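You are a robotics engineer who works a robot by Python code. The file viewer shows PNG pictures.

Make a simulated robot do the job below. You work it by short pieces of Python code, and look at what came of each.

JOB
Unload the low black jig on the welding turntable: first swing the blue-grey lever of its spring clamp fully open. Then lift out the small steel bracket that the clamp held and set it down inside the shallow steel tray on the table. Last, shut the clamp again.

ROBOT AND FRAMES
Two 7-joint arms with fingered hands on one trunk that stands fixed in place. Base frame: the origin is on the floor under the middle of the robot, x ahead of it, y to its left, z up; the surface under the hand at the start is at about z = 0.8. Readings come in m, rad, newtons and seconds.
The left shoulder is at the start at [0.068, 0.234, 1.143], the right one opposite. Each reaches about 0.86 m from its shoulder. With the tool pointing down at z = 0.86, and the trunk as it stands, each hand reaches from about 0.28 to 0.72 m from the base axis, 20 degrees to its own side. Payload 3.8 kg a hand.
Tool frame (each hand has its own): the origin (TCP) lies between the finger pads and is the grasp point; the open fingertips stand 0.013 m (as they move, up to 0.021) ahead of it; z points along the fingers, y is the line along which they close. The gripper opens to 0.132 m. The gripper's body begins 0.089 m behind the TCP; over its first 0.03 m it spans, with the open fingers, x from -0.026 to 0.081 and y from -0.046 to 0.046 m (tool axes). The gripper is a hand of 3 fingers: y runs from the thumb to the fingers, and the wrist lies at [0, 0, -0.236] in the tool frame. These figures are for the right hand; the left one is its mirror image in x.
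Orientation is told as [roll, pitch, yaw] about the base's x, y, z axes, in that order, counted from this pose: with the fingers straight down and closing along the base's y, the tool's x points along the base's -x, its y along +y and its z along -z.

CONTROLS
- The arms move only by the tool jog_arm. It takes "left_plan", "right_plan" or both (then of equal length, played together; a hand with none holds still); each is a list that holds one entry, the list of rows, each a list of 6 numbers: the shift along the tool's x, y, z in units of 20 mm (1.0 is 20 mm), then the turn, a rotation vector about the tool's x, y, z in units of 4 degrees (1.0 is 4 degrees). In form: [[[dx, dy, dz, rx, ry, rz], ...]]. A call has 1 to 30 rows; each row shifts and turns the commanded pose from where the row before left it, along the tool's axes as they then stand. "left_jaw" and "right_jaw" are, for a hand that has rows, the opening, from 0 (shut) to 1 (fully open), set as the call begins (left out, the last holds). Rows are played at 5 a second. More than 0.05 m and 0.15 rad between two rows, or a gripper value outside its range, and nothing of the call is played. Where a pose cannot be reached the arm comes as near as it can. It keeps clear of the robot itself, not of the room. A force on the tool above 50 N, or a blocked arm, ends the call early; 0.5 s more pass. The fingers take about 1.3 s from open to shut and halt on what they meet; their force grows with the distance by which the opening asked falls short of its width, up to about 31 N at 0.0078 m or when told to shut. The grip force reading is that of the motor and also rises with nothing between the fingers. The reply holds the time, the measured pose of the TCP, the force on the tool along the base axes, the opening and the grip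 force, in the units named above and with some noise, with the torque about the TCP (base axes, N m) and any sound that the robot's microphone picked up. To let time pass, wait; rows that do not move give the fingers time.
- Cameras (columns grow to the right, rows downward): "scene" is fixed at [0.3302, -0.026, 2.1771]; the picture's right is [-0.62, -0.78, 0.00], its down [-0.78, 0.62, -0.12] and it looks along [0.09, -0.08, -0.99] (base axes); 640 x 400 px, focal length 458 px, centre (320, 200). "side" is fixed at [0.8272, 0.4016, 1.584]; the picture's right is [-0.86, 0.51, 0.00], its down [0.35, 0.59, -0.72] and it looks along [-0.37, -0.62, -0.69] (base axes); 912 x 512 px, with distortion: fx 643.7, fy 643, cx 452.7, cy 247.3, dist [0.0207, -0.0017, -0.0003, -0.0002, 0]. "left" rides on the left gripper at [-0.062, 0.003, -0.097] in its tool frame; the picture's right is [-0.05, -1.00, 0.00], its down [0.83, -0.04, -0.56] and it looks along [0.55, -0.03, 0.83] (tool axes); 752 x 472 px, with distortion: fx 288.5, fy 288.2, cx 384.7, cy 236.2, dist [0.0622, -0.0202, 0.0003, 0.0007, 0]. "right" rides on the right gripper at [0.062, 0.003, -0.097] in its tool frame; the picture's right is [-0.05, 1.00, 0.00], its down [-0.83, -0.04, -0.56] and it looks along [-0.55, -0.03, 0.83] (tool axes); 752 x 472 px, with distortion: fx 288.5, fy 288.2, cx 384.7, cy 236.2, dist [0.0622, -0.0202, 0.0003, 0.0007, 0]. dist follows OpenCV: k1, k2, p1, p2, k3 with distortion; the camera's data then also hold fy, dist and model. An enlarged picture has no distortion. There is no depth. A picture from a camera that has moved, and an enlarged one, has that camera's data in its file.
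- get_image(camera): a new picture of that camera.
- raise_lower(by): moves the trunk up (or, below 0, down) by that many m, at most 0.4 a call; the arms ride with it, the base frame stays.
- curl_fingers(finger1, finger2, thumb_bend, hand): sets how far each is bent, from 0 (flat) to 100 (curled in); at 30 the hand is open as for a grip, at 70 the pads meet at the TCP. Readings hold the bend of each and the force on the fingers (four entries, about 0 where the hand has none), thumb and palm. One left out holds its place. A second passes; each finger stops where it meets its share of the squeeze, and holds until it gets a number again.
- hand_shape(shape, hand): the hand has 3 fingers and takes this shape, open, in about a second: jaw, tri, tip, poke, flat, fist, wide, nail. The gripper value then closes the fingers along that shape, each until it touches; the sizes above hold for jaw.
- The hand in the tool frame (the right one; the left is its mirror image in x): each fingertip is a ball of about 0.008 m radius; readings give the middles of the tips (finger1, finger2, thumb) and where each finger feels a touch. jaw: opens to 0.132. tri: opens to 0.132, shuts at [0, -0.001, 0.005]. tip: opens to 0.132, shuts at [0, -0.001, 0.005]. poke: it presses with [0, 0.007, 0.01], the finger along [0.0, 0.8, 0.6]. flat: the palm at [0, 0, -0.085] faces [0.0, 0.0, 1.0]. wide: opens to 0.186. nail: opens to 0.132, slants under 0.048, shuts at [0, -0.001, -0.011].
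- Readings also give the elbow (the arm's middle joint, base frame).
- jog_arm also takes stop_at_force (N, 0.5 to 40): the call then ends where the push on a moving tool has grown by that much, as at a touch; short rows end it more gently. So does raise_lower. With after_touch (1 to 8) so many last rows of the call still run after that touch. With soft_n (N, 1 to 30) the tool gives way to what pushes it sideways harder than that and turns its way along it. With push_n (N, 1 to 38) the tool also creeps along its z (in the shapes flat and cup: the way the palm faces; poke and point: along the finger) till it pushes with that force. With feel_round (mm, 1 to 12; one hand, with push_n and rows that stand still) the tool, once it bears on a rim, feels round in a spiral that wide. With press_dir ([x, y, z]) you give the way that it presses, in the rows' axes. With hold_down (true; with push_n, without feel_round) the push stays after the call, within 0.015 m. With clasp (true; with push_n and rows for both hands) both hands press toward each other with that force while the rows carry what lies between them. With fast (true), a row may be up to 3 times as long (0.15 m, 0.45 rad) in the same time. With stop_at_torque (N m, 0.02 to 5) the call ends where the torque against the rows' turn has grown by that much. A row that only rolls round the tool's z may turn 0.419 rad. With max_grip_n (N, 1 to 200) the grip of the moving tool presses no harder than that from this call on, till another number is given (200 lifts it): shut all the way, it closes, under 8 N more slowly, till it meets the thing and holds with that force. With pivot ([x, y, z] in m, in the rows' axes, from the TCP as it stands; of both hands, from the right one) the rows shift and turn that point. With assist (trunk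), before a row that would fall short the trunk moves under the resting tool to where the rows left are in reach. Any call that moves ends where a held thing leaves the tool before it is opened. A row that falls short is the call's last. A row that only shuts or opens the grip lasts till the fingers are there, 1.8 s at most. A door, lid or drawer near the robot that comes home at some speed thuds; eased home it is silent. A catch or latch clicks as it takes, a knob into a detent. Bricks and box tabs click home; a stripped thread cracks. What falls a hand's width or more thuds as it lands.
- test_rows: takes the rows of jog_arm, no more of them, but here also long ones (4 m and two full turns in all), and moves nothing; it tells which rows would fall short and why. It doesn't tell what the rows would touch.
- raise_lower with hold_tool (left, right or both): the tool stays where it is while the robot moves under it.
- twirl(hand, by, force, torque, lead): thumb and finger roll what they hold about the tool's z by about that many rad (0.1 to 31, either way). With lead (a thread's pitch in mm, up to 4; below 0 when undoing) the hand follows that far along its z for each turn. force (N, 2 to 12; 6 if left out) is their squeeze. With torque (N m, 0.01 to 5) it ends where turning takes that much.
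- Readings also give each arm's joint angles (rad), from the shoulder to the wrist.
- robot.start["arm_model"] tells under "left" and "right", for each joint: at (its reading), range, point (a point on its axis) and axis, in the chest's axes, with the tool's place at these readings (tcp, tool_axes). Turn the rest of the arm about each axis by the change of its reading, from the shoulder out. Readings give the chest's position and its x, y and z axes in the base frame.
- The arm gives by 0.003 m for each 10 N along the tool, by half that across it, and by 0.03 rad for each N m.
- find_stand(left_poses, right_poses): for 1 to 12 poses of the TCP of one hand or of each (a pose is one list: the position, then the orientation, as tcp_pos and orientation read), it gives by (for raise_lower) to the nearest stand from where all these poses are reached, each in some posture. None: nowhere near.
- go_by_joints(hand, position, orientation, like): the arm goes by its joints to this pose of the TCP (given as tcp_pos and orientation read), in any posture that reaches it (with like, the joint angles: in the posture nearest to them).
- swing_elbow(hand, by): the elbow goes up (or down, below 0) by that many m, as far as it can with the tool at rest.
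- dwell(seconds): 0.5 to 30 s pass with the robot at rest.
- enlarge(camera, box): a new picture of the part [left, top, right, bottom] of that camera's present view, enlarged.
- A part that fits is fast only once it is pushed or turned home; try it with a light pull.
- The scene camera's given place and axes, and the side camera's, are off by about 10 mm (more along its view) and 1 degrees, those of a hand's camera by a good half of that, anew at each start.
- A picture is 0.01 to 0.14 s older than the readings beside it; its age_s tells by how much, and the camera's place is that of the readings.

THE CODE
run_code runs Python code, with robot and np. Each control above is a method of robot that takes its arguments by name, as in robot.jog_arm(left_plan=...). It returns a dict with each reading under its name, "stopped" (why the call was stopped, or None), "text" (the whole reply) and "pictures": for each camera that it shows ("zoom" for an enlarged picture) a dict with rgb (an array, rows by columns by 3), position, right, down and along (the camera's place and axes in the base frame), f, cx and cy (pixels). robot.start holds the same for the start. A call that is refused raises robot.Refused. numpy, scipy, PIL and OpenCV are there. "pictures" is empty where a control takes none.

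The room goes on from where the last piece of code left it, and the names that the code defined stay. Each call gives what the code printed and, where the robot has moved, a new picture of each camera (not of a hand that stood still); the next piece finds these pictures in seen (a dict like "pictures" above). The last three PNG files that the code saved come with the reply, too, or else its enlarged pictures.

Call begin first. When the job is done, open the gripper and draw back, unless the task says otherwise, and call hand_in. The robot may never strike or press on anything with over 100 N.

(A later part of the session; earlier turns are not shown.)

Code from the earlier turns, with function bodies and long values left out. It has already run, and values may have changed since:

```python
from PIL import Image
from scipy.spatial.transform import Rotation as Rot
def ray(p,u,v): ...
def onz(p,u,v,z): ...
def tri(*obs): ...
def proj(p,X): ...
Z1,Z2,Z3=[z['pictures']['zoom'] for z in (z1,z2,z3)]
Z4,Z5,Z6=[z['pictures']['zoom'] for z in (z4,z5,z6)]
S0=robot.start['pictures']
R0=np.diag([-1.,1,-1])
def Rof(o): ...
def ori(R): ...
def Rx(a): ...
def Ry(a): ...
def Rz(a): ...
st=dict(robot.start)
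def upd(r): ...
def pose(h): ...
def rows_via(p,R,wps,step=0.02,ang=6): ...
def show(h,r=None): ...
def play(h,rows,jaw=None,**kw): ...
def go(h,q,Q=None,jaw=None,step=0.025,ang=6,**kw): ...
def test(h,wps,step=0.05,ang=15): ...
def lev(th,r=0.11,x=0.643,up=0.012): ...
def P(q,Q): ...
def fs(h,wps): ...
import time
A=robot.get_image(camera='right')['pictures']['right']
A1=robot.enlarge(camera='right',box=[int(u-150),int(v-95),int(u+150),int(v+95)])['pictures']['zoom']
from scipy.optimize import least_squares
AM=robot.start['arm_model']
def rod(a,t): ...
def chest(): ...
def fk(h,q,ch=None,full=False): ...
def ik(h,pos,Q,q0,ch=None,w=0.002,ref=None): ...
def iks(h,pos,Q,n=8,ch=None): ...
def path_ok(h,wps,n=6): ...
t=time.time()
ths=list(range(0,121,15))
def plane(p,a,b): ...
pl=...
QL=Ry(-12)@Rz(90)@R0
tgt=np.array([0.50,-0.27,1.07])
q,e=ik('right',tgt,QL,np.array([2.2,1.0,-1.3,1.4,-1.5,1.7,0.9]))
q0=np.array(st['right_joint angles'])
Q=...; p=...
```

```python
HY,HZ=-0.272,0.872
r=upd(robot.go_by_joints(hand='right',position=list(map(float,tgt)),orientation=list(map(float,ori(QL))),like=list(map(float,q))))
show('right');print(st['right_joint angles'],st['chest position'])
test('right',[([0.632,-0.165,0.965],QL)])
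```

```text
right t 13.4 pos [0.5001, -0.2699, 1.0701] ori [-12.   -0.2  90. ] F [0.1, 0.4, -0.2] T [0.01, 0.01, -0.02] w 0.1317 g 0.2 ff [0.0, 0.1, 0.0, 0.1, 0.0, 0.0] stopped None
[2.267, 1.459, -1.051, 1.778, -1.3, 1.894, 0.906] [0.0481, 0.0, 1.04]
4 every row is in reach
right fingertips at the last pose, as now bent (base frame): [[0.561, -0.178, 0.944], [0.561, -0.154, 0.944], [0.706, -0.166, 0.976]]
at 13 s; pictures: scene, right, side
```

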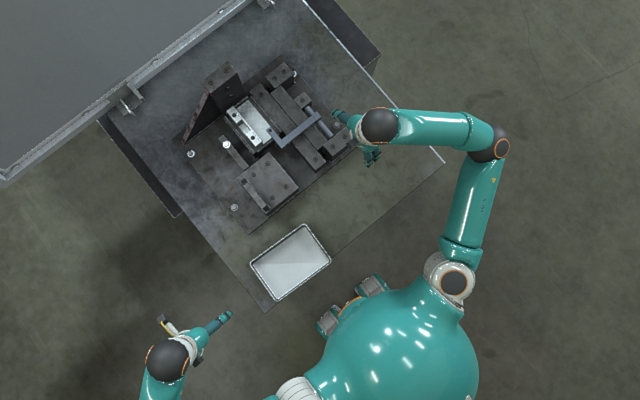

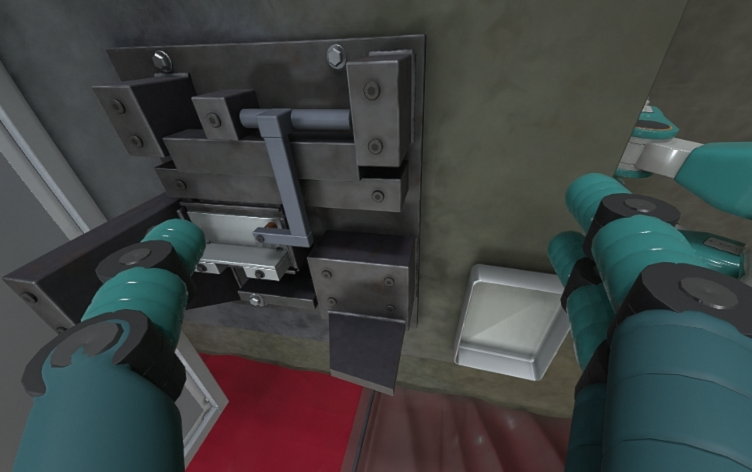

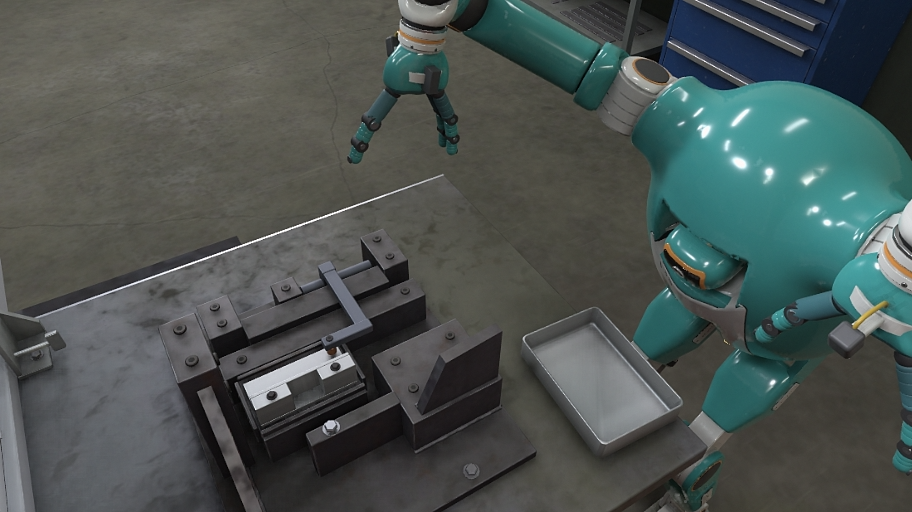

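```python
B=seen['right']
go('right',[0.632,-0.168,0.965],QL,jaw=0.3)
print(st['right_fingertips'])
C=robot.get_image(camera='right')['pictures']['right']
C1=robot.enlarge(camera='right',box=[270,20,510,290])['pictures']['zoom']
C2=robot.enlarge(camera='side',box=[230,190,450,390])['pictures']['zoom']
```

```text
right t 15.4 pos [0.6323, -0.1689, 0.9642] ori [-12.1   0.2  90. ] F [-0.6, 0.4, 0.4] T [0.0, 0.03, 0.02] w 0.0395 g 0.1 ff [0.0, 0.1, 0.0, 0.1, 0.0, 0.0] stopped None
[[0.0124, 0.0227, 0.0031], [-0.0119, 0.0227, 0.0036], [-0.0006, -0.0292, 0.0027]]
at 15 s; pictures: scene, right, side, 071_zoom.png, 072_zoom.png
```

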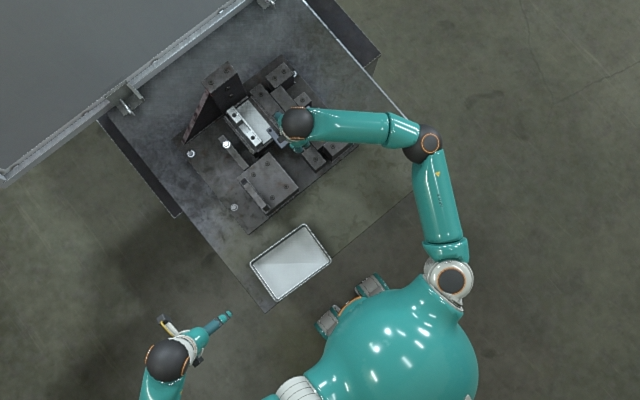

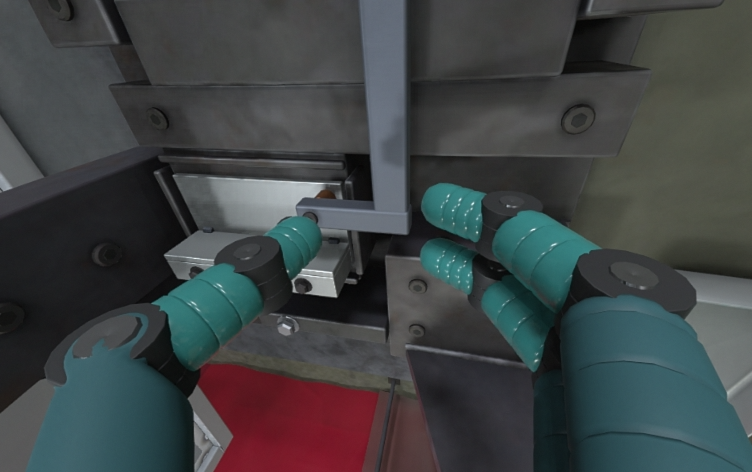

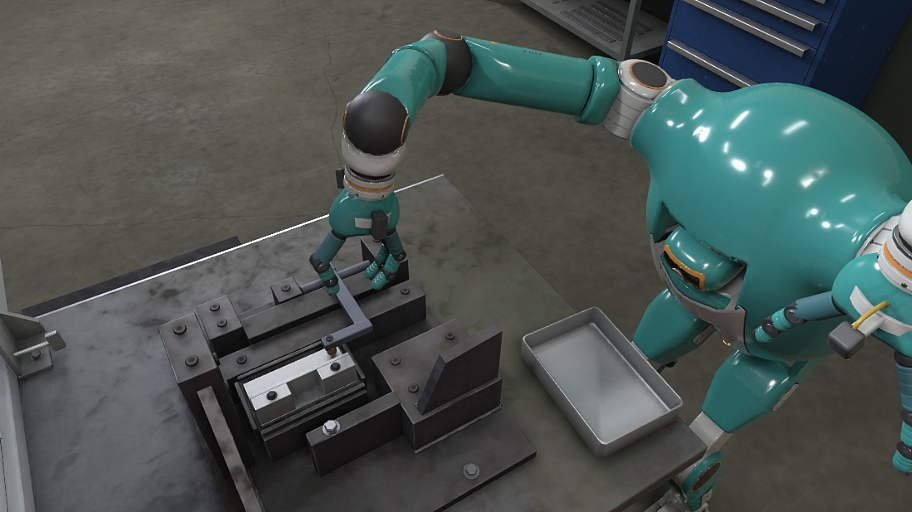

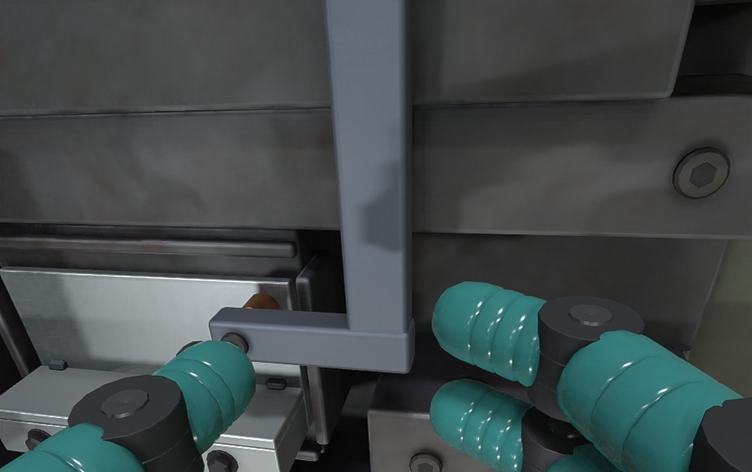

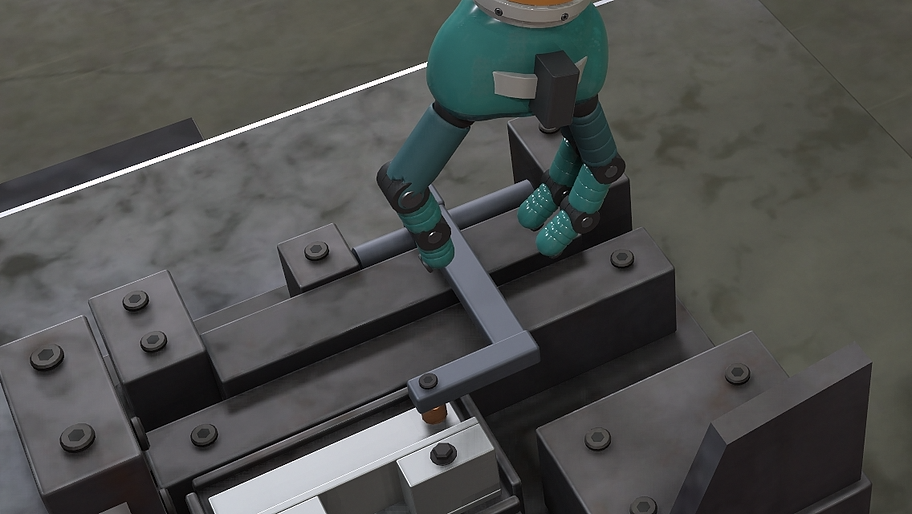

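```python
views={'Z1':(Z1,'side'),'Z2':(Z2,'scene'),'Z3':(Z3,'right'),'A':(A,'right'),'A1':(A1,'right'),'B':(B,'right'),'C':(C,'right'),'C1':(C1,'right'),'S':(S0['right'],'right')}
obs={
'pad':dict(Z1=(475,253),Z2=(291,201),Z3=(409,269),A1=(441,266),B=(260,238)),
'railn':dict(Z1=(637,151),Z2=(421,283),Z3=(348,102),A=(406,153),B=(378,196),C1=(703,173)),
'railf':dict(Z1=(288,298),Z2=(265,97),Z3=(334,329),A1=(339,361),B=(180,185),C=(157,118)),
'bb1':dict(Z1=(616,301),Z2=(284,296),Z3=(500,187),A1=(584,131),B=(326,274),C=(418,286)),
'bb3':dict(Z1=(654,359),Z2=(245,328),Z3=(568,185),A1=(692,127),B=(332,301),C=(417,330)),
'bb2':dict(Z1=(733,247),Z2=(338,362),Z3=(522,90),A=(525,141),B=(389,282)),
'bolta':dict(Z1=(487,313),Z2=(242,222),Z3=(476,286),A1=(544,290),B=(260,274),C=(303,287)),
'hex':dict(Z1=(480,441),Z2=(166,240),Z3=(546,300),A1=(650,313),B=(255,301),C=(286,326)),
'bear':dict(Z1=(382,144),Z2=(385,114),Z3=(243,276),A1=(191,280),B=(213,120)),
'nb1':dict(Z1=(577,40),Z2=(506,218),Z3=(196,117),A=(302,161),B=(372,90)),
'nb2':dict(Z1=(604,76),Z2=(471,246),Z3=(263,115),A=(347,158),B=(376,146)),
'post1':dict(Z1=(157,233),Z2=(166,30),S=(471,431),A=(456,429),B=(29,297)),
'post2':dict(Z1=(182,300),Z2=(124,63),S=(501,431),A=(496,429)),
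}
CAL={k:np.zeros(6) for k in('side','scene','right')}
def cor(p,cam,cal=None):
    c=(cal or CAL)[cam]; M=np.array([p['right'],p['down'],p['along']]).T
    o={k:v for k,v in p.items() if k!='rgb'}
    o['position']=np.array(p['position'])+M@c[:3]; M2=M@Rot.from_rotvec(c[3:]).as_matrix()
    o['right'],o['down'],o['along']=M2.T
    return o
names=list(obs)
X0=np.array([tri(*[(views[v][0],*uv) for v,uv in obs[n].items()])[0] for n in names])
def res(x):
    cal={k:x[6*i:6*i+6] for i,k in enumerate(CAL)}; X=x[18:].reshape(-1,3)
    cv={v:cor(p,c,cal) for v,(p,c) in views.items()}; out=[]
    for n,Xn in zip(names,X):
        for v,uv in obs[n].items(): out+=list((proj(cv[v],Xn)-uv)/1.2)
    for k in CAL:
        s=0.5 if k=='right' else 1
        out+=list(cal[k][:3]/(0.008*s))+list(cal[k][3:]/(0.014*s))
    return np.array(out)
s=least_squares(res,np.r_[np.zeros(18),X0.ravel()],x_scale=0.01)
for i,k in enumerate(CAL): CAL[k]=s.x[6*i:6*i+6];print(k,CAL[k].round(4))
print('rms',np.sqrt(np.mean(s.fun[:-18]**2))*1.2)
for n,a,b in zip(names,X0,s.x[18:].reshape(-1,3)): print(n,a,b.round(4))
cZ1,cZ4,cC2=[cor(p,'side') for p in (Z1,Z4,C2)]; cZ2,cZ5=[cor(p,'scene') for p in (Z2,Z5)]; cZ3,cZ6,cA1,cB,cC,cC1=[cor(p,'right') for p in (Z3,Z6,A1,B,C,C1)]
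print('fore near +y',tri((cZ1,567,226),(cA1,466,166),(cC1,408,372)),'far +y',tri((cZ1,467,268),(cA1,453,276)),'near -y',tri((cZ1,557,211),(cA1,436,166),(cC1,408,334)))
pl=[plane(cZ1,(418,149),(561,95)),plane(cA1,(165,45),(193,230)),plane(cZ2,(399,139),(466,217)),plane(cB,(245,118),(349,120))]
for x in (0.6,0.645,0.68):
    Am=np.array([n[1:] for n,c in pl]);b=np.array([c-n[0]*x for n,c in pl])
    print(x,np.linalg.lstsq(Am,b,rcond=None)[0].round(4))
```

```text
side [-0.0023 -0.0067 -0.0167  0.0045  0.0089  0.0011]
scene [-0.0034  0.0004  0.0007  0.      0.0055  0.0182]
right [ 0.0007  0.0005  0.0033 -0.003   0.     -0.0004]
rms 0.44587327585791836
pad [ 0.6961 -0.1387  0.9084] [ 0.6901 -0.1422  0.9157]
railn [ 0.5524 -0.1904  0.8778] [ 0.5498 -0.1915  0.886 ]
railf [ 0.8068 -0.1907  0.8797] [ 0.7997 -0.1927  0.8861]
bb1 [ 0.6288 -0.0731  0.8901] [ 0.6253 -0.077   0.8962]
bb3 [ 0.6282 -0.0228  0.8917] [ 0.6255 -0.0269  0.8966]
bb2 [ 0.5431 -0.0726  0.889 ] [ 0.54   -0.0764  0.8959]
bolta [ 0.7079 -0.0864  0.9175] [ 0.703  -0.0905  0.9231]
hex [ 0.7445 -0.0179  0.9046] [ 0.74   -0.0224  0.9088]
bear [ 0.7115 -0.2717  0.8949] [ 0.7041 -0.2724  0.904 ]
nb1 [ 0.5491 -0.2982  0.8921] [ 0.5434 -0.2966  0.9058]
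nb2 [ 0.5487 -0.2515  0.8935] [ 0.5435 -0.2516  0.9061]
post1 [ 0.8573 -0.1392  1.0336] [ 0.8522 -0.1429  1.0365]
post2 [ 0.856  -0.0888  1.0336] [ 0.8525 -0.0936  1.0362]
fore near +y (array([ 0.6301, -0.1347,  0.9129]), [0.0003, 0.0005, 0.0003]) far +y (array([ 0.6987, -0.1351,  0.9146]), [0.0004, 0.0004]) near -y (array([ 0.6299, -0.1489,  0.9127]), [0.0002, 0.0003, 0.0003])
0.6 [-0.2697  0.8863]
0.645 [-0.2701  0.887 ]
0.68 [-0.2703  0.8876]
at 15 s; pictures: none, as the robot has not moved
```

```python
from PIL import ImageDraw
def tips(h='right'):
    p,R=pose(h); return [p+R@np.array(t) for t in st[h+'_fingertips']]
def draw(p,cam,pts,name,r=0.008,lines=()):
    im=Image.fromarray(np.array(p['rgb'],np.uint8)); d=ImageDraw.Draw(im); c=cor(p,cam)
    for X in pts:
        u,v=proj(c,X); rr=r*c['f']/((np.array(X)-c['position'])@c['along'])
        d.ellipse([u-rr,v-rr,u+rr,v+rr],outline=(255,0,0))
    for L in lines:
        d.line([tuple(proj(c,X)) for X in L],fill=(255,255,0))
    im.save(name)
print(np.round(tips(),4))
draw(C2,'side',tips(),'a.png');draw(C1,'right',tips(),'b.png')
print('arm top edges', onz(cC1,338,110,0.912).round(4),onz(cC1,404,110,0.912).round(4),onz(cC1,349,330,0.912).round(4),onz(cC1,404,332,0.912).round(4))
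print('rail edge',onz(cC1,500,235,0.883).round(4),'forearm',onz(cC1,300,327,0.913).round(4),onz(cC1,300,364,0.913).round(4))
```

```text
[[ 0.6108 -0.1813  0.9565]
 [ 0.6109 -0.157   0.9559]
 [ 0.6614 -0.1683  0.9677]]
arm top edges [ 0.6481 -0.2129  0.912 ] [ 0.6309 -0.2125  0.912 ] [ 0.6497 -0.1485  0.912 ] [ 0.6315 -0.149   0.912 ]
rail edge [ 0.6038 -0.1714  0.883 ] forearm [ 0.6662 -0.1491  0.913 ] [ 0.6681 -0.1344  0.913 ]
at 15 s; pictures: a.png, b.png
```

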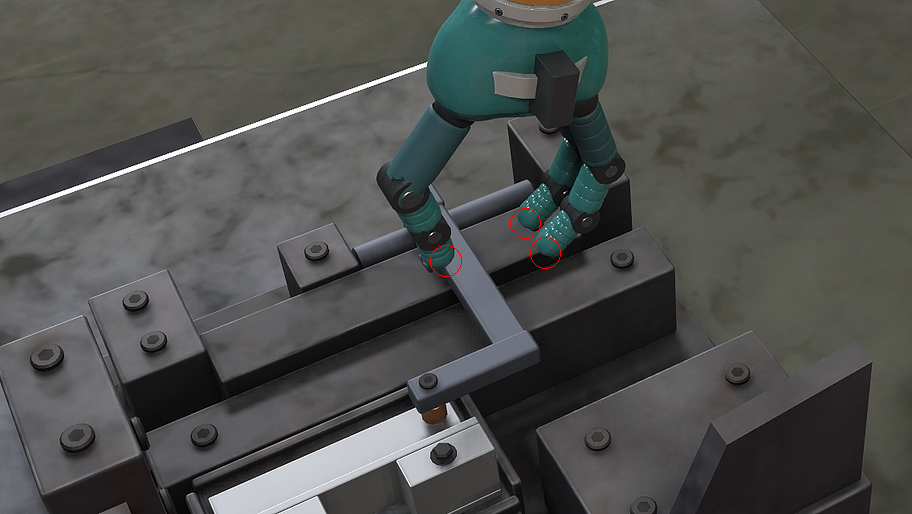

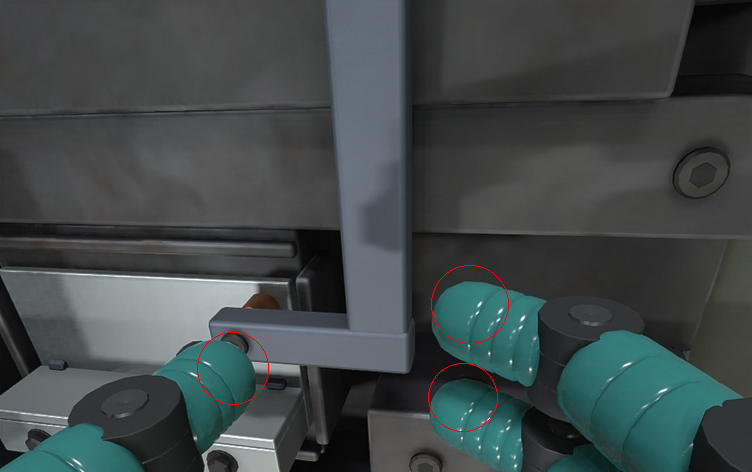

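```python
QL=Ry(-10)@Rz(90)@R0
go('right',[0.636,-0.165,0.940],QL,jaw=0.0,step=0.005)
print(st['right_fingertips'])
r=go('right',[0.636,-0.165,0.915],QL,step=0.002,stop_at_force=2.5)
print(np.round(tips(),4)); print(r['text'])
```

```text
right t 16.9 pos [0.6352, -0.1656, 0.9396] ori [-10.   -0.2  90. ] F [0.5, 0.2, -0.1] T [0.02, 0.01, -0.02] w 0.0 g 1.4 ff [0.1, 0.0, 0.1, 0.0, 0.1, 0.1] stopped None
[[0.0123, 0.0061, 0.0062], [-0.0117, 0.006, 0.0058], [-0.0007, -0.0101, 0.0039]]
right t 19.8 pos [0.6371, -0.164, 0.9167] ori [-9.7  0.  90. ] F [0.2, 0.0, 1.3] T [0.01, 0.01, -0.01] w 0.0 g 30.7 ff [0.0, 0.0, 0.1, 0.0, 0.0, 0.0] stopped None
[[ 0.639  -0.1762  0.9144]
 [ 0.6384 -0.1515  0.9142]
 [ 0.6378 -0.1637  0.9163]]
clock: 19.8
left_tcp_pos: [0.3594, 0.2998, 1.1014]
left_orientation: [0.001, -0.001, 0.002]
left_ft_force: [0.0, -1.0, -0.5]
left_ft_torque: [0.03, -0.01, -0.03]
left_grip_width: 0.1318
left_grasp_force: 0.0
left_shape: jaw
left_bend: [30.0, 30.0, 30.0]
left_finger forces: [0.0, 0.0, 0.0, 0.0, 0.0, 0.0]
left_fingertips: [[-0.0124, 0.0735, 0.005], [0.0117, 0.0745, 0.0049], [0.0005, -0.0757, 0.0043]]
left_joint angles: [2.831, 1.693, -1.522, 1.962, -0.887, 2.014, -0.578]
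left_elbow: [0.1977, 0.5026, 1.1938]
right_tcp_pos: [0.6371, -0.164, 0.9167]
right_orientation: [-0.17, 0.0, 1.571]
right_ft_force: [0.2, 0.0, 1.3]
right_ft_torque: [0.01, 0.01, -0.01]
right_grip_width: 0.0
right_grasp_force: 30.7
right_shape: jaw
right_bend: [74.0, 74.0, 73.0]
right_finger forces: [0.0, 0.0, 0.1, 0.0, 0.0, 0.0]
right_fingertips: [[0.0122, -0.0015, 0.0026], [-0.0125, -0.0009, 0.0027], [-0.0003, -0.0006, 0.0005]]
right_joint angles: [2.108, 1.004, -1.241, 1.384, -1.567, 1.614, 0.859]
right_elbow: [0.3853, -0.3693, 1.097]
right joints allow a turn about the tool's z of: [2.094, -3.84]
trunk travel left (down, up): [-0.339, 0.143]
chest position: [0.048, -0.0007, 1.0373]
chest axes: [[0.8658, 0.0001, -0.5004], [0.0, 1.0, 0.0001], [0.5004, 0.0, 0.8658]]
at 20 s; pictures: scene, right, side
```

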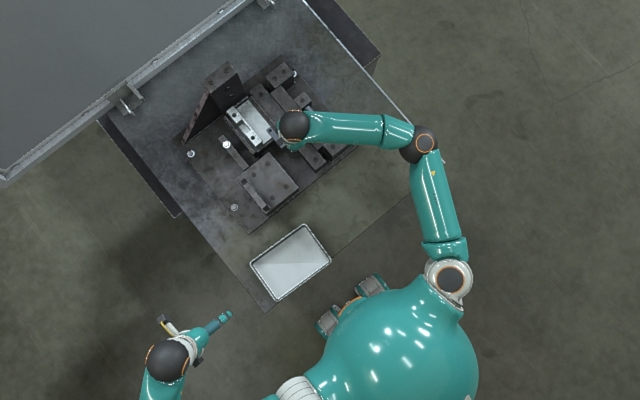

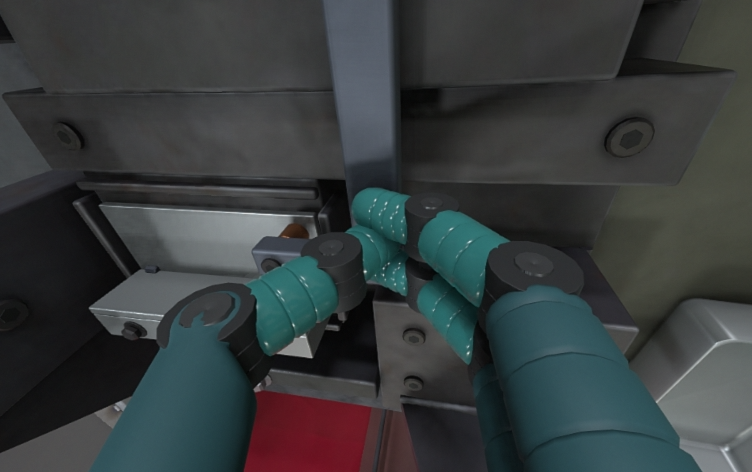

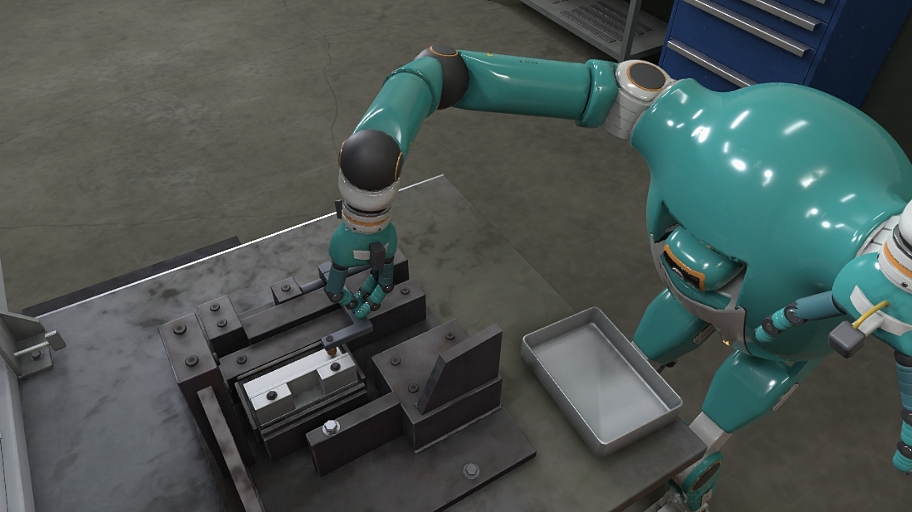

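```python
D=seen['right']
r=go('right',[0.637,-0.164,0.905],QL,step=0.0015,stop_at_force=2.5)
print(np.round(tips(),4)); print([l for l in r['text'].split('\n') if not l.startswith('left')])
D2=robot.enlarge(camera='side',box=[290,260,420,370])['pictures']['zoom']
draw(D2,'side',tips(),'a.png')
```

```text
right t 22.8 pos [0.6366, -0.1636, 0.9166] ori [-9.7  0.2 90.1] F [0.5, 1.0, 2.1] T [-0.01, -0.03, 0.02] w 0.0 g 31.0 ff [0.0, 0.0, 0.1, 0.1, 0.1, 0.0] stopped stopped in row 2 (right hand): the force on the tool changed by as much as was asked; the commanded pose now lies on the row's line, as far along as the tool got
[[ 0.6385 -0.1758  0.9143]
 [ 0.6379 -0.1511  0.914 ]
 [ 0.6373 -0.1633  0.9162]]
['clock: 22.8', 'right_tcp_pos: [0.6366, -0.1636, 0.9166]', 'right_orientation: [-0.169, 0.004, 1.573]', 'right_ft_force: [0.5, 1.0, 2.1]', 'right_ft_torque: [-0.01, -0.03, 0.02]', 'right_grip_width: 0.0', 'right_grasp_force: 31.0', 'right_shape: jaw', 'right_bend: [74.0, 74.0, 73.0]', 'right_finger forces: [0.0, 0.0, 0.1, 0.1, 0.1, 0.0]', 'right_fingertips: [[0.0122, -0.0015, 0.0026], [-0.0125, -0.0009, 0.0027], [-0.0003, -0.0006, 0.0005]]', 'right_joint angles: [2.11, 1.002, -1.241, 1.386, -1.566, 1.616, 0.859]', 'right_elbow: [0.3857, -0.3707, 1.1008]', "right joints allow a turn about the tool's z of: [2.094, -3.84]", 'trunk travel left (down, up): [-0.338, 0.144]', 'chest position: [0.0481, -0.0006, 1.0373]', 'chest axes: [[0.8657, 0.0, -0.5005], [0.0, 1.0, 0.0], [0.5005, 0.0, 0.8657]]', "stopped in row 2 (right hand): the force on the tool changed by as much as was asked; the commanded pose now lies on the row's line, as far along as the tool got"]
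at 23 s; pictures: scene, side, a.png
```

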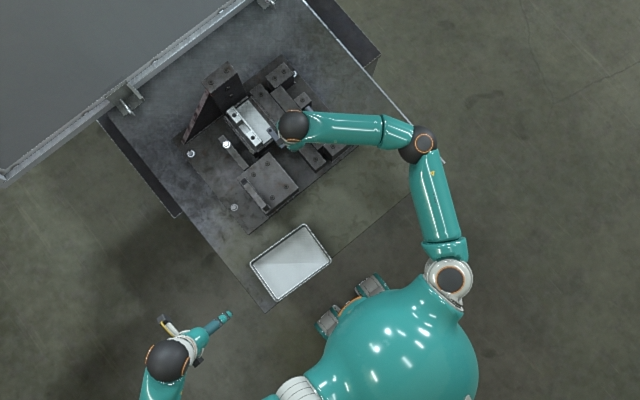

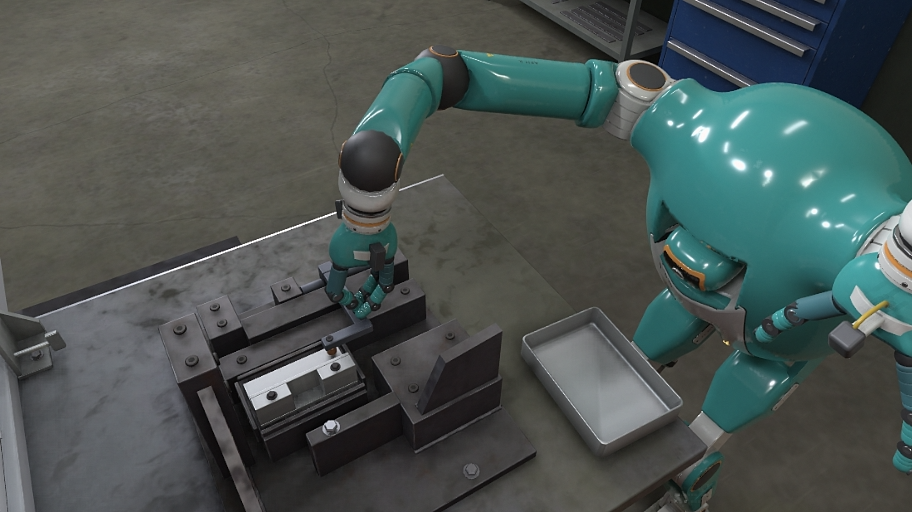

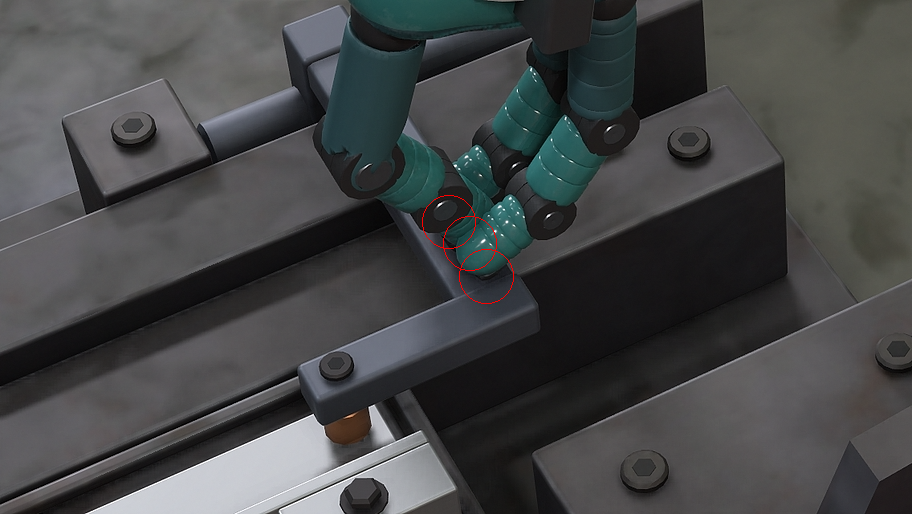

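```python
go('right',[0.638,-0.166,0.932],QL,step=0.008)
play('right',[[0]*6]*3,jaw=0.3)
r=go('right',[0.639,-0.166,0.902],QL,step=0.004,stop_at_force=4)
print(np.round(tips(),4))
E2=robot.enlarge(camera='side',box=[290,260,420,370])['pictures']['zoom']
```

```text
right t 25.5 pos [0.6356, -0.1659, 0.9306] ori [-10.   -0.3  90.1] F [0.1, 1.2, -0.1] T [0.03, 0.01, 0.01] w 0.0 g 31.0 ff [0.0, 0.0, 0.1, 0.0, 0.1, 0.0] stopped None
right t 27.1 pos [0.6358, -0.166, 0.9302] ori [-9.9 -0.3 90.1] F [-0.1, 0.7, -0.3] T [0.03, 0.05, -0.02] w 0.0389 g 0.1 ff [0.0, 0.0, 0.0, 0.1, 0.0, 0.0] stopped None
right t 29.1 pos [0.6401, -0.167, 0.9044] ori [-10.4   0.2  89.6] F [0.3, 0.1, -0.4] T [0.0, -0.05, -0.03] w 0.0389 g 0.0 ff [0.0, 0.0, 0.0, 0.0, 0.1, 0.0] stopped None
[[ 0.6132 -0.1793  0.8938]
 [ 0.6136 -0.1549  0.8933]
 [ 0.6694 -0.1667  0.9053]]
at 29 s; pictures: scene, right, side, 083_zoom.png
```

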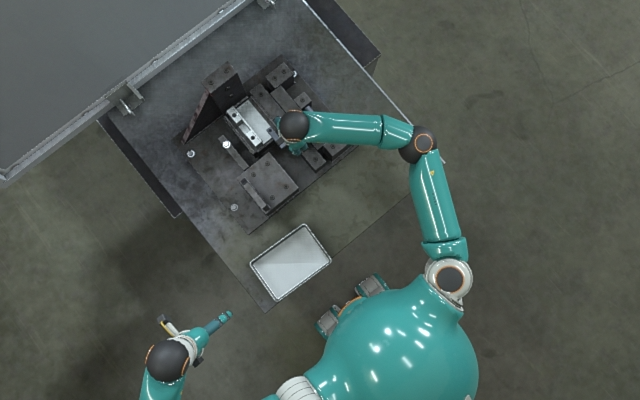

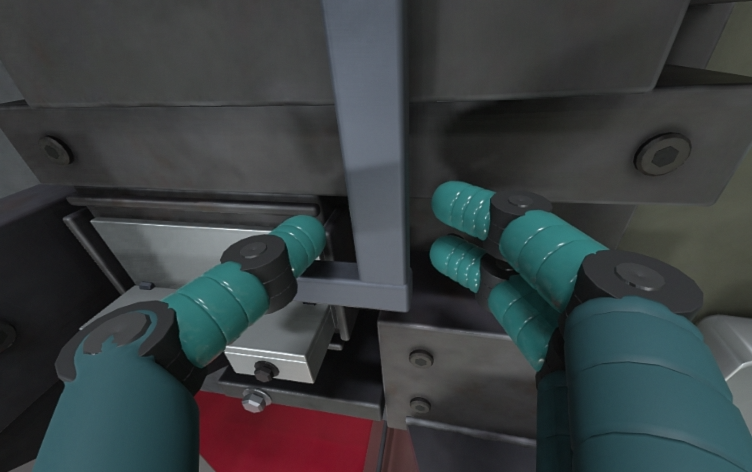

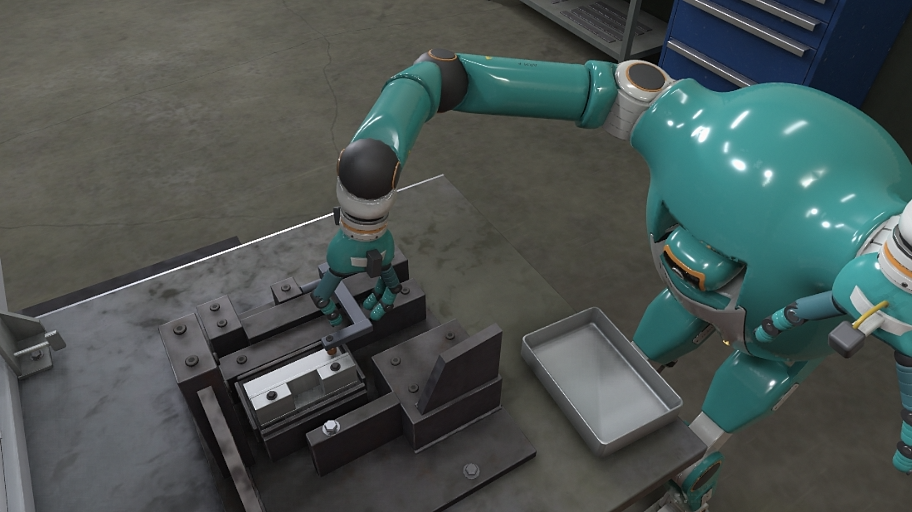

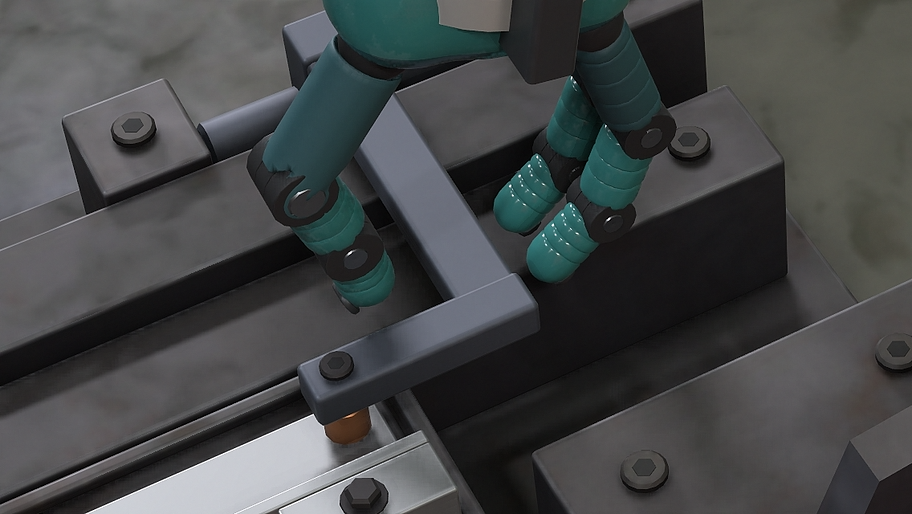

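```python
E=seen['right']; cE=cor(E,'right'); cE2=cor(E2,'side')
print('thumb',tri((cE,305,235),(cE2,368,281)),'f1',tri((cE,452,202),(cE2,519,211)),'f2',tri((cE,449,255),(cE2,552,258)))
print('elbow top corner',tri((cE,406,310),(cE2,538,305)),'near -y',tri((cE,406,286),(cE2,516,273)))
X=tri((cE,406,310),(cE2,538,305))[0]
for dz in (0.010,0.012,0.014,0.016): print(dz,proj(cE2,X-[0,0,dz]))
```

```text
thumb (array([ 0.6688, -0.1683,  0.9133]), [0.0003, 0.0003]) f1 (array([ 0.6154, -0.1787,  0.903 ]), [0.0005, 0.0005]) f2 (array([ 0.6151, -0.1559,  0.9037]), [0.0003, 0.0003])
elbow top corner (array([ 0.6306, -0.1335,  0.9141]), [0.001, 0.001]) near -y (array([ 0.6306, -0.1475,  0.9145]), [0.0007, 0.0007])
0.01 [537.60223376 327.3862499 ]
0.012 [538.14267737 331.67924564]
0.014 [538.68145497 335.95900749]
0.016 [539.21857426 340.22559656]
at 29 s; pictures: none, as the robot has not moved
```

```python
def rel(h,d,n=1,jaw=None,extra=0,**kw):
    p,R=pose(h); row=list(map(float,R.T@np.array(d)/0.02/n))+[0,0,0]
    return play(h,[row]*n+[[0]*6]*extra,jaw,**kw)
rel('right',[0,0.001,-0.004],2,extra=2)
r=play('right',[[0]*6]*8,jaw=0.0)
print(np.round(tips(),4)); print([l for l in r['text'].split('\n') if not l.startswith('left')])
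F2=robot.enlarge(camera='side',box=[290,260,420,370])['pictures']['zoom']
```

```text
right t 30.0 pos [0.6395, -0.1663, 0.9002] ori [-10.3   0.1  89.7] F [0.6, 0.3, -0.1] T [-0.02, 0.0, -0.01] w 0.0389 g 0.1 ff [0.0, 0.0, 0.0, 0.0, 0.1, 0.1] stopped None
right t 32.8 pos [0.6395, -0.1679, 0.8978] ori [-10.3   0.1  89.8] F [-2.6, -0.8, -0.4] T [-0.02, 0.07, -0.02] w 0.0168 g 31.4 ff [15.1, 15.4, 0.2, 0.0, 28.0, 0.1] stopped None
[[ 0.6247 -0.1794  0.8897]
 [ 0.6248 -0.1556  0.8898]
 [ 0.6552 -0.1677  0.8979]]
['clock: 32.8', 'right_tcp_pos: [0.6395, -0.1679, 0.8978]', 'right_orientation: [-0.179, 0.001, 1.568]', 'right_ft_force: [-2.6, -0.8, -0.4]', 'right_mean force: [-1.51, -0.03, 0.11]', 'right_ft_torque: [-0.02, 0.07, -0.02]', 'right_grip_width: 0.0168', 'right_grasp_force: 31.4', 'right_shape: jaw', 'right_bend: [65.0, 65.0, 65.0]', 'right_finger forces: [15.1, 15.4, 0.2, 0.0, 28.0, 0.1]', 'right_fingertips: [[0.0115, 0.016, 0.0053], [-0.0123, 0.0159, 0.0052], [-0.0002, -0.0155, 0.0027]]', 'right_touch: [[0.0116, 0.0111, 0.0038], [-0.0119, 0.0118, 0.0039], [0.0003, -0.0107, 0.0016]]', 'right_joint angles: [2.077, 1.0, -1.244, 1.389, -1.59, 1.583, 0.864]', 'right_elbow: [0.3857, -0.3719, 1.09]', "right joints allow a turn about the tool's z of: [2.094, -3.84]", 'trunk travel left (down, up): [-0.338, 0.144]', 'chest position: [0.0482, -0.0007, 1.0373]', 'chest axes: [[0.8657, 0.0, -0.5006], [0.0, 1.0, 0.0001], [0.5006, -0.0001, 0.8657]]']
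at 33 s; pictures: scene, right, side, 087_zoom.png
```

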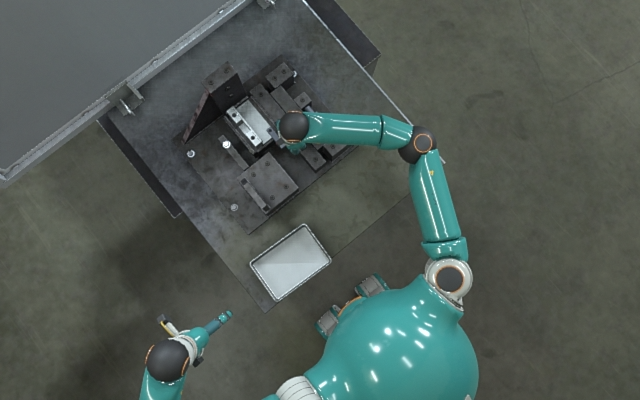

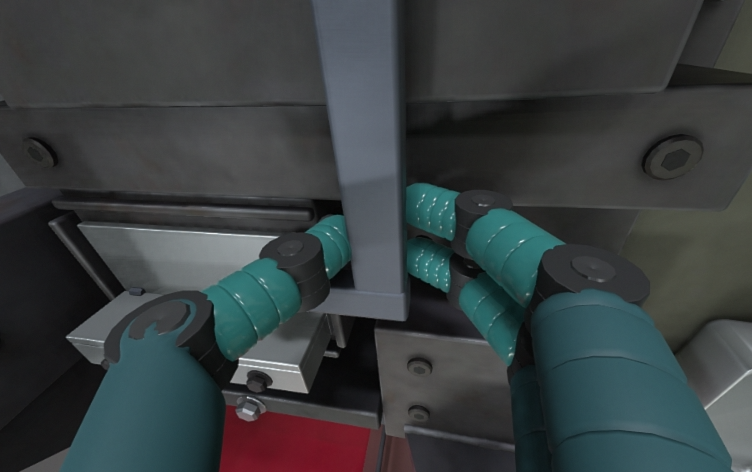

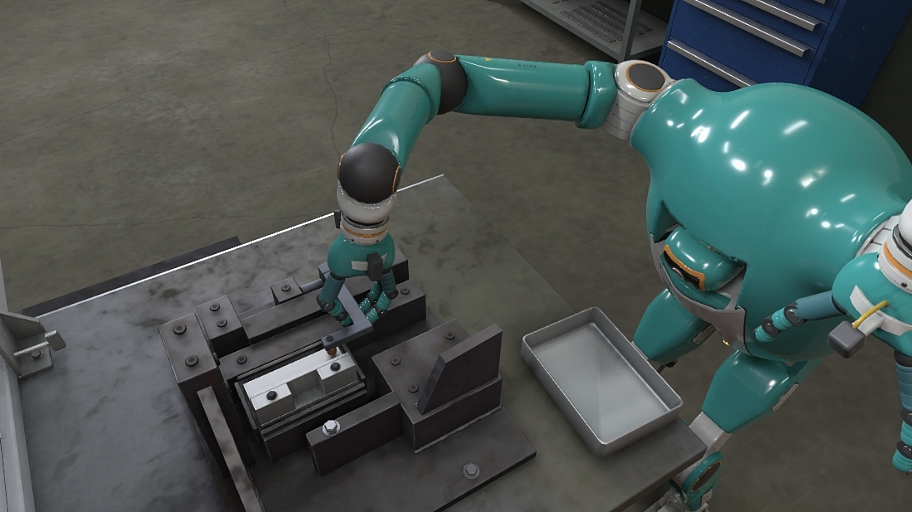

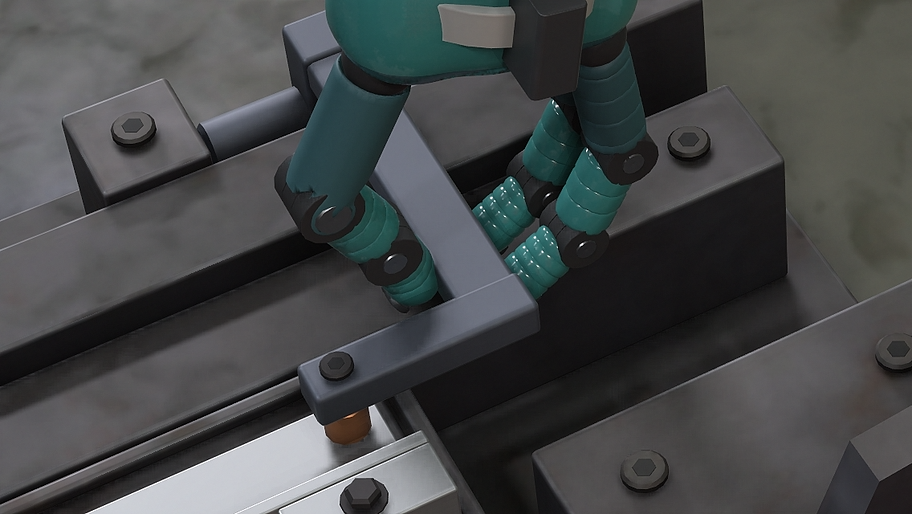

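```python
HY,HZ=-0.270,0.880
G0=pose('right'); TH=0
def arc_rows(dth,step=2.5,frac=1.0):
    p,R=pose('right'); n=int(np.ceil(abs(dth)/step)); h=np.array([p[0],HY,HZ])
    wps=[(h+Rx(dth*i/n)@(p-h),Rx(frac*dth*i/n)@R) for i in range(1,n+1)]
    return rows_via(p,R,wps,step=1,ang=30)
def status():
    p,R=pose('right'); v=p[1:]-[HY,HZ]; v0=G0[0][1:]-[HY,HZ]
    a=np.degrees(np.arctan2(v[1],v[0])-np.arctan2(v0[1],v0[0])); er=v/np.linalg.norm(v); et=np.array([-er[1],er[0]])
    F=np.array(st.get('right_mean force',st['right_ft_force']))
    print('   angle %.1f r %.4f  Fx %.1f Fr %.1f Ft %.1f'%(a,np.linalg.norm(v),F[0],F[1:]@er,F[1:]@et),'touch',st.get('right_touch'),[l for l in st['text'].split('\n') if 'sound' in l or 'short' in l or 'reach' in l])
def arc(dth,step=2.5,frac=1.0,f=30):
    st.pop('right_mean force',None)
    r=play('right',arc_rows(dth,step,frac)+[[0]*6]*3,stop_at_force=f); status(); return r
print(robot.test_rows(right_plan=[arc_rows(120,10)])['text'])
for d in (5,5,10):
    r=arc(d)
    if r['stopped']: break
F2=robot.enlarge(camera='side',box=[270,220,430,370])['pictures']['zoom']
```

```text
every row is in reach
right fingertips at the last pose, as now bent (base frame): [[0.625, -0.322, 0.955], [0.625, -0.334, 0.976], [0.655, -0.335, 0.962]]
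right t 34.0 pos [0.64, -0.1667, 0.8988] ori [-9.7 -4.2 89.8] F [-3.5, 4.2, -11.8] T [-0.08, 0.12, 0.04] w 0.0159 g 30.1 ff [15.7, 14.0, 0.0, 0.1, 25.5, 0.0] stopped None
   angle 0.4 r 0.1050  Fx -3.5 Fr 2.1 Ft -12.8 touch [[0.0111, 0.0111, 0.0039], [-0.0122, 0.0116, 0.0062], [-0.0001, -0.0103, 0.0015]] []
right t 35.4 pos [0.6333, -0.1694, 0.9177] ori [-9.6 -9.7 89.7] F [-10.1, -1.6, -0.2] T [-0.06, 0.11, -0.06] w 0.0059 g 31.3 ff [13.6, 0.0, 0.0, 0.0, 0.0, 0.1] stopped stopped in row 5 (right hand): the held thing left the tool; the commanded pose is now the measured one
   angle 10.7 r 0.1074  Fx -11.9 Fr -0.9 Ft -3.9 touch [[0.009, 0.0067, 0.0094], None, None] []
at 35 s; pictures: scene, right, side, 092_zoom.png
```

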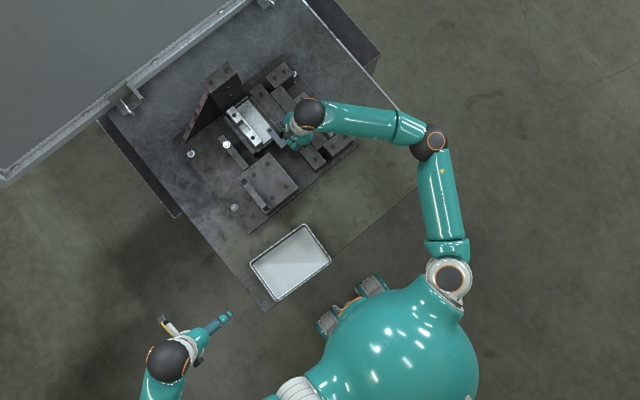

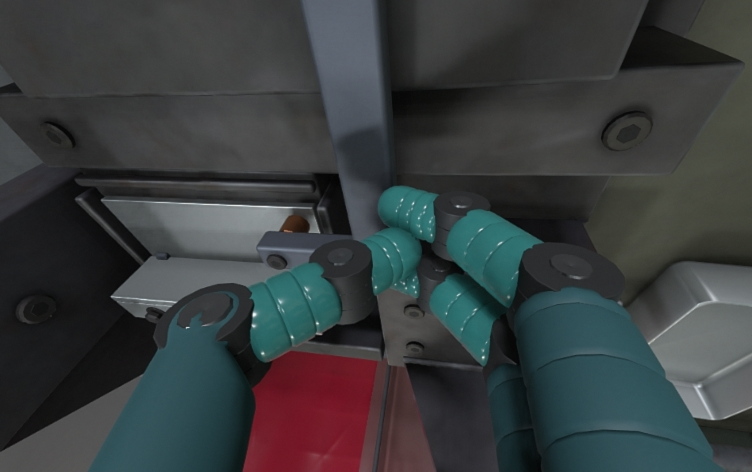

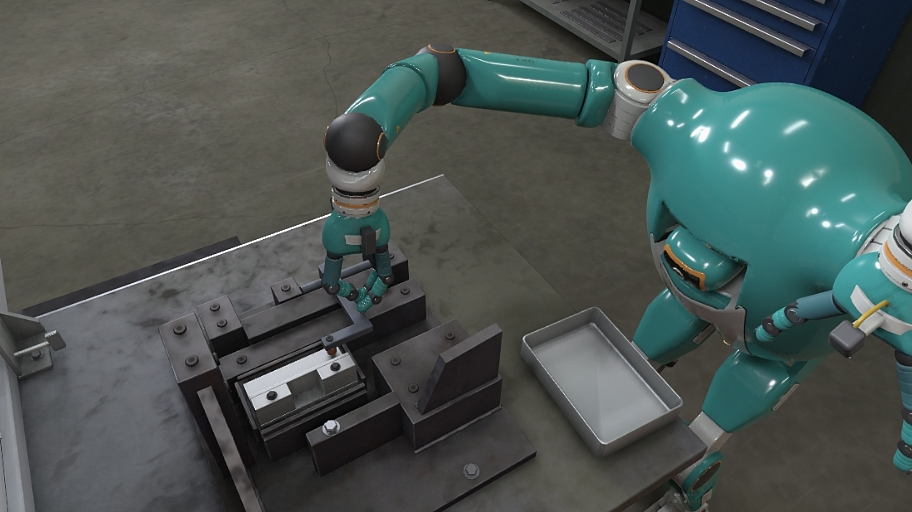

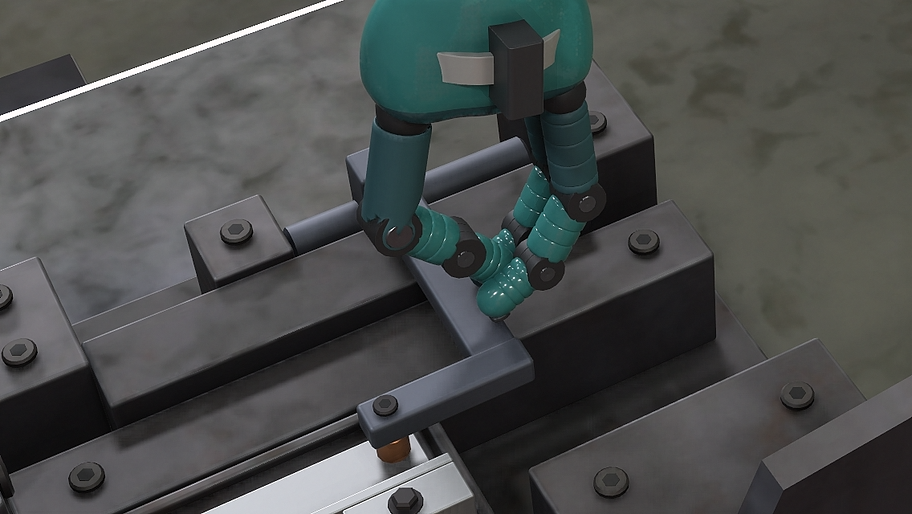

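```python
play('right',[[0]*6]*4,jaw=0.3)
go('right',[0.62,-0.17,0.98],step=0.012)
def QB(phi): return Ry(phi)@np.array([[0,0,1.],[1,0,0],[0,1,0]])   # tool x=+y, tool y=up, tool z=+x, pitched down by phi
print(QB(20).round(2),np.linalg.det(QB(20)))
def levp(th,p0): 
    h=np.array([p0[0],HY,HZ]); return h+Rx(th)@(np.array(p0)-h)
pg=np.array([0.640,-0.152,0.901])
for phi in (20,30):
    wps=[(pg+[-0.06,0,0.06],QB(phi)),(pg,QB(phi))]+[(levp(th,pg),Rx(th)@QB(phi)) for th in range(15,121,15)]
    for k,qs in path_ok('right',wps,8):
        print(phi,k,len(wps)-1,qs[0].round(2),qs[-1].round(2),'elbow',fk('right',qs[1 if k else 0],full=True)[2][3].round(2),fk('right',qs[-1],full=True)[2][3].round(2))
print(st['right_joint angles'])
```

```text
right t 37.6 pos [0.635, -0.1691, 0.9187] ori [-9.6 -9.7 89.7] F [-0.7, 0.1, -0.5] T [0.03, 0.01, -0.03] w 0.0392 g 0.0 ff [0.0, 0.0, 0.0, 0.0, 0.1, 0.0] stopped None
right t 39.3 pos [0.6228, -0.1706, 0.9794] ori [-9.5 -9.5 89.6] F [-0.3, 0.2, -0.5] T [-0.04, 0.0, -0.01] w 0.0392 g 0.2 ff [0.1, 0.0, 0.0, 0.0, 0.0, 0.1] stopped None
[[ 0.    0.34  0.94]
 [ 1.    0.    0.  ]
 [ 0.    0.94 -0.34]] 0.9999999999999998
20 9 9 [ 1.1   0.31 -0.17  2.38 -0.14 -1.76  0.41] [ 1.13  0.02  1.02  1.99  0.95 -1.28  1.15] elbow [ 0.27 -0.29  0.76] [ 0.28 -0.21  0.76]
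20 9 9 [ 1.15  0.53 -0.28  2.39 -0.02 -1.78  0.65] [ 0.99  0.14  0.84  1.99  1.02 -1.11  1.27] elbow [ 0.29 -0.34  0.79] [ 0.25 -0.26  0.75]
20 1 9 [ 1.11 -0.37  0.19  2.38  2.71  1.54  2.85] [ 1.04 -0.33  0.26  2.16  2.81  1.27  2.91] elbow [ 0.22 -0.1   0.77] [ 0.22 -0.1   0.77]
20 0 9 [ 1.73  1.21 -1.08  2.42 -2.78  1.61 -1.6 ] [ 1.73  1.21 -1.08  2.42 -2.78  1.61 -1.6 ] elbow [ 0.34 -0.45  1.03] [ 0.34 -0.45  1.03]
30 9 9 [ 1.25  0.43 -0.18  2.32  0.08 -1.98  0.54] [ 1.16  0.09  1.08  1.85  1.17 -1.37  1.01] elbow [ 0.31 -0.31  0.8 ] [ 0.29 -0.23  0.77]
30 9 9 [ 1.64  1.14 -0.82  2.34  0.59 -1.68  1.36] [ 0.55  1.36 -0.13  1.81  1.17  0.32  2.16] elbow [ 0.34 -0.43  0.98] [ 0.15 -0.55  0.94]
30 9 9 [ 1.83  1.23 -1.06  2.35 -2.49  1.58 -1.64] [ 0.53  1.22 -0.    1.81 -2.42 -0.2  -0.63] elbow [ 0.35 -0.44  1.02] [ 0.15 -0.53  0.9 ]
30 1 9 [ 1.29 -0.37  0.29  2.32  2.61  1.77  2.8 ] [ 1.2  -0.35  0.35  2.11  2.73  1.5   2.86] elbow [ 0.25 -0.08  0.8 ] [ 0.25 -0.08  0.8 ]
[2.131, 1.098, -1.119, 1.389, -1.431, 1.644, 0.834]
at 39 s; pictures: scene, right, side
```

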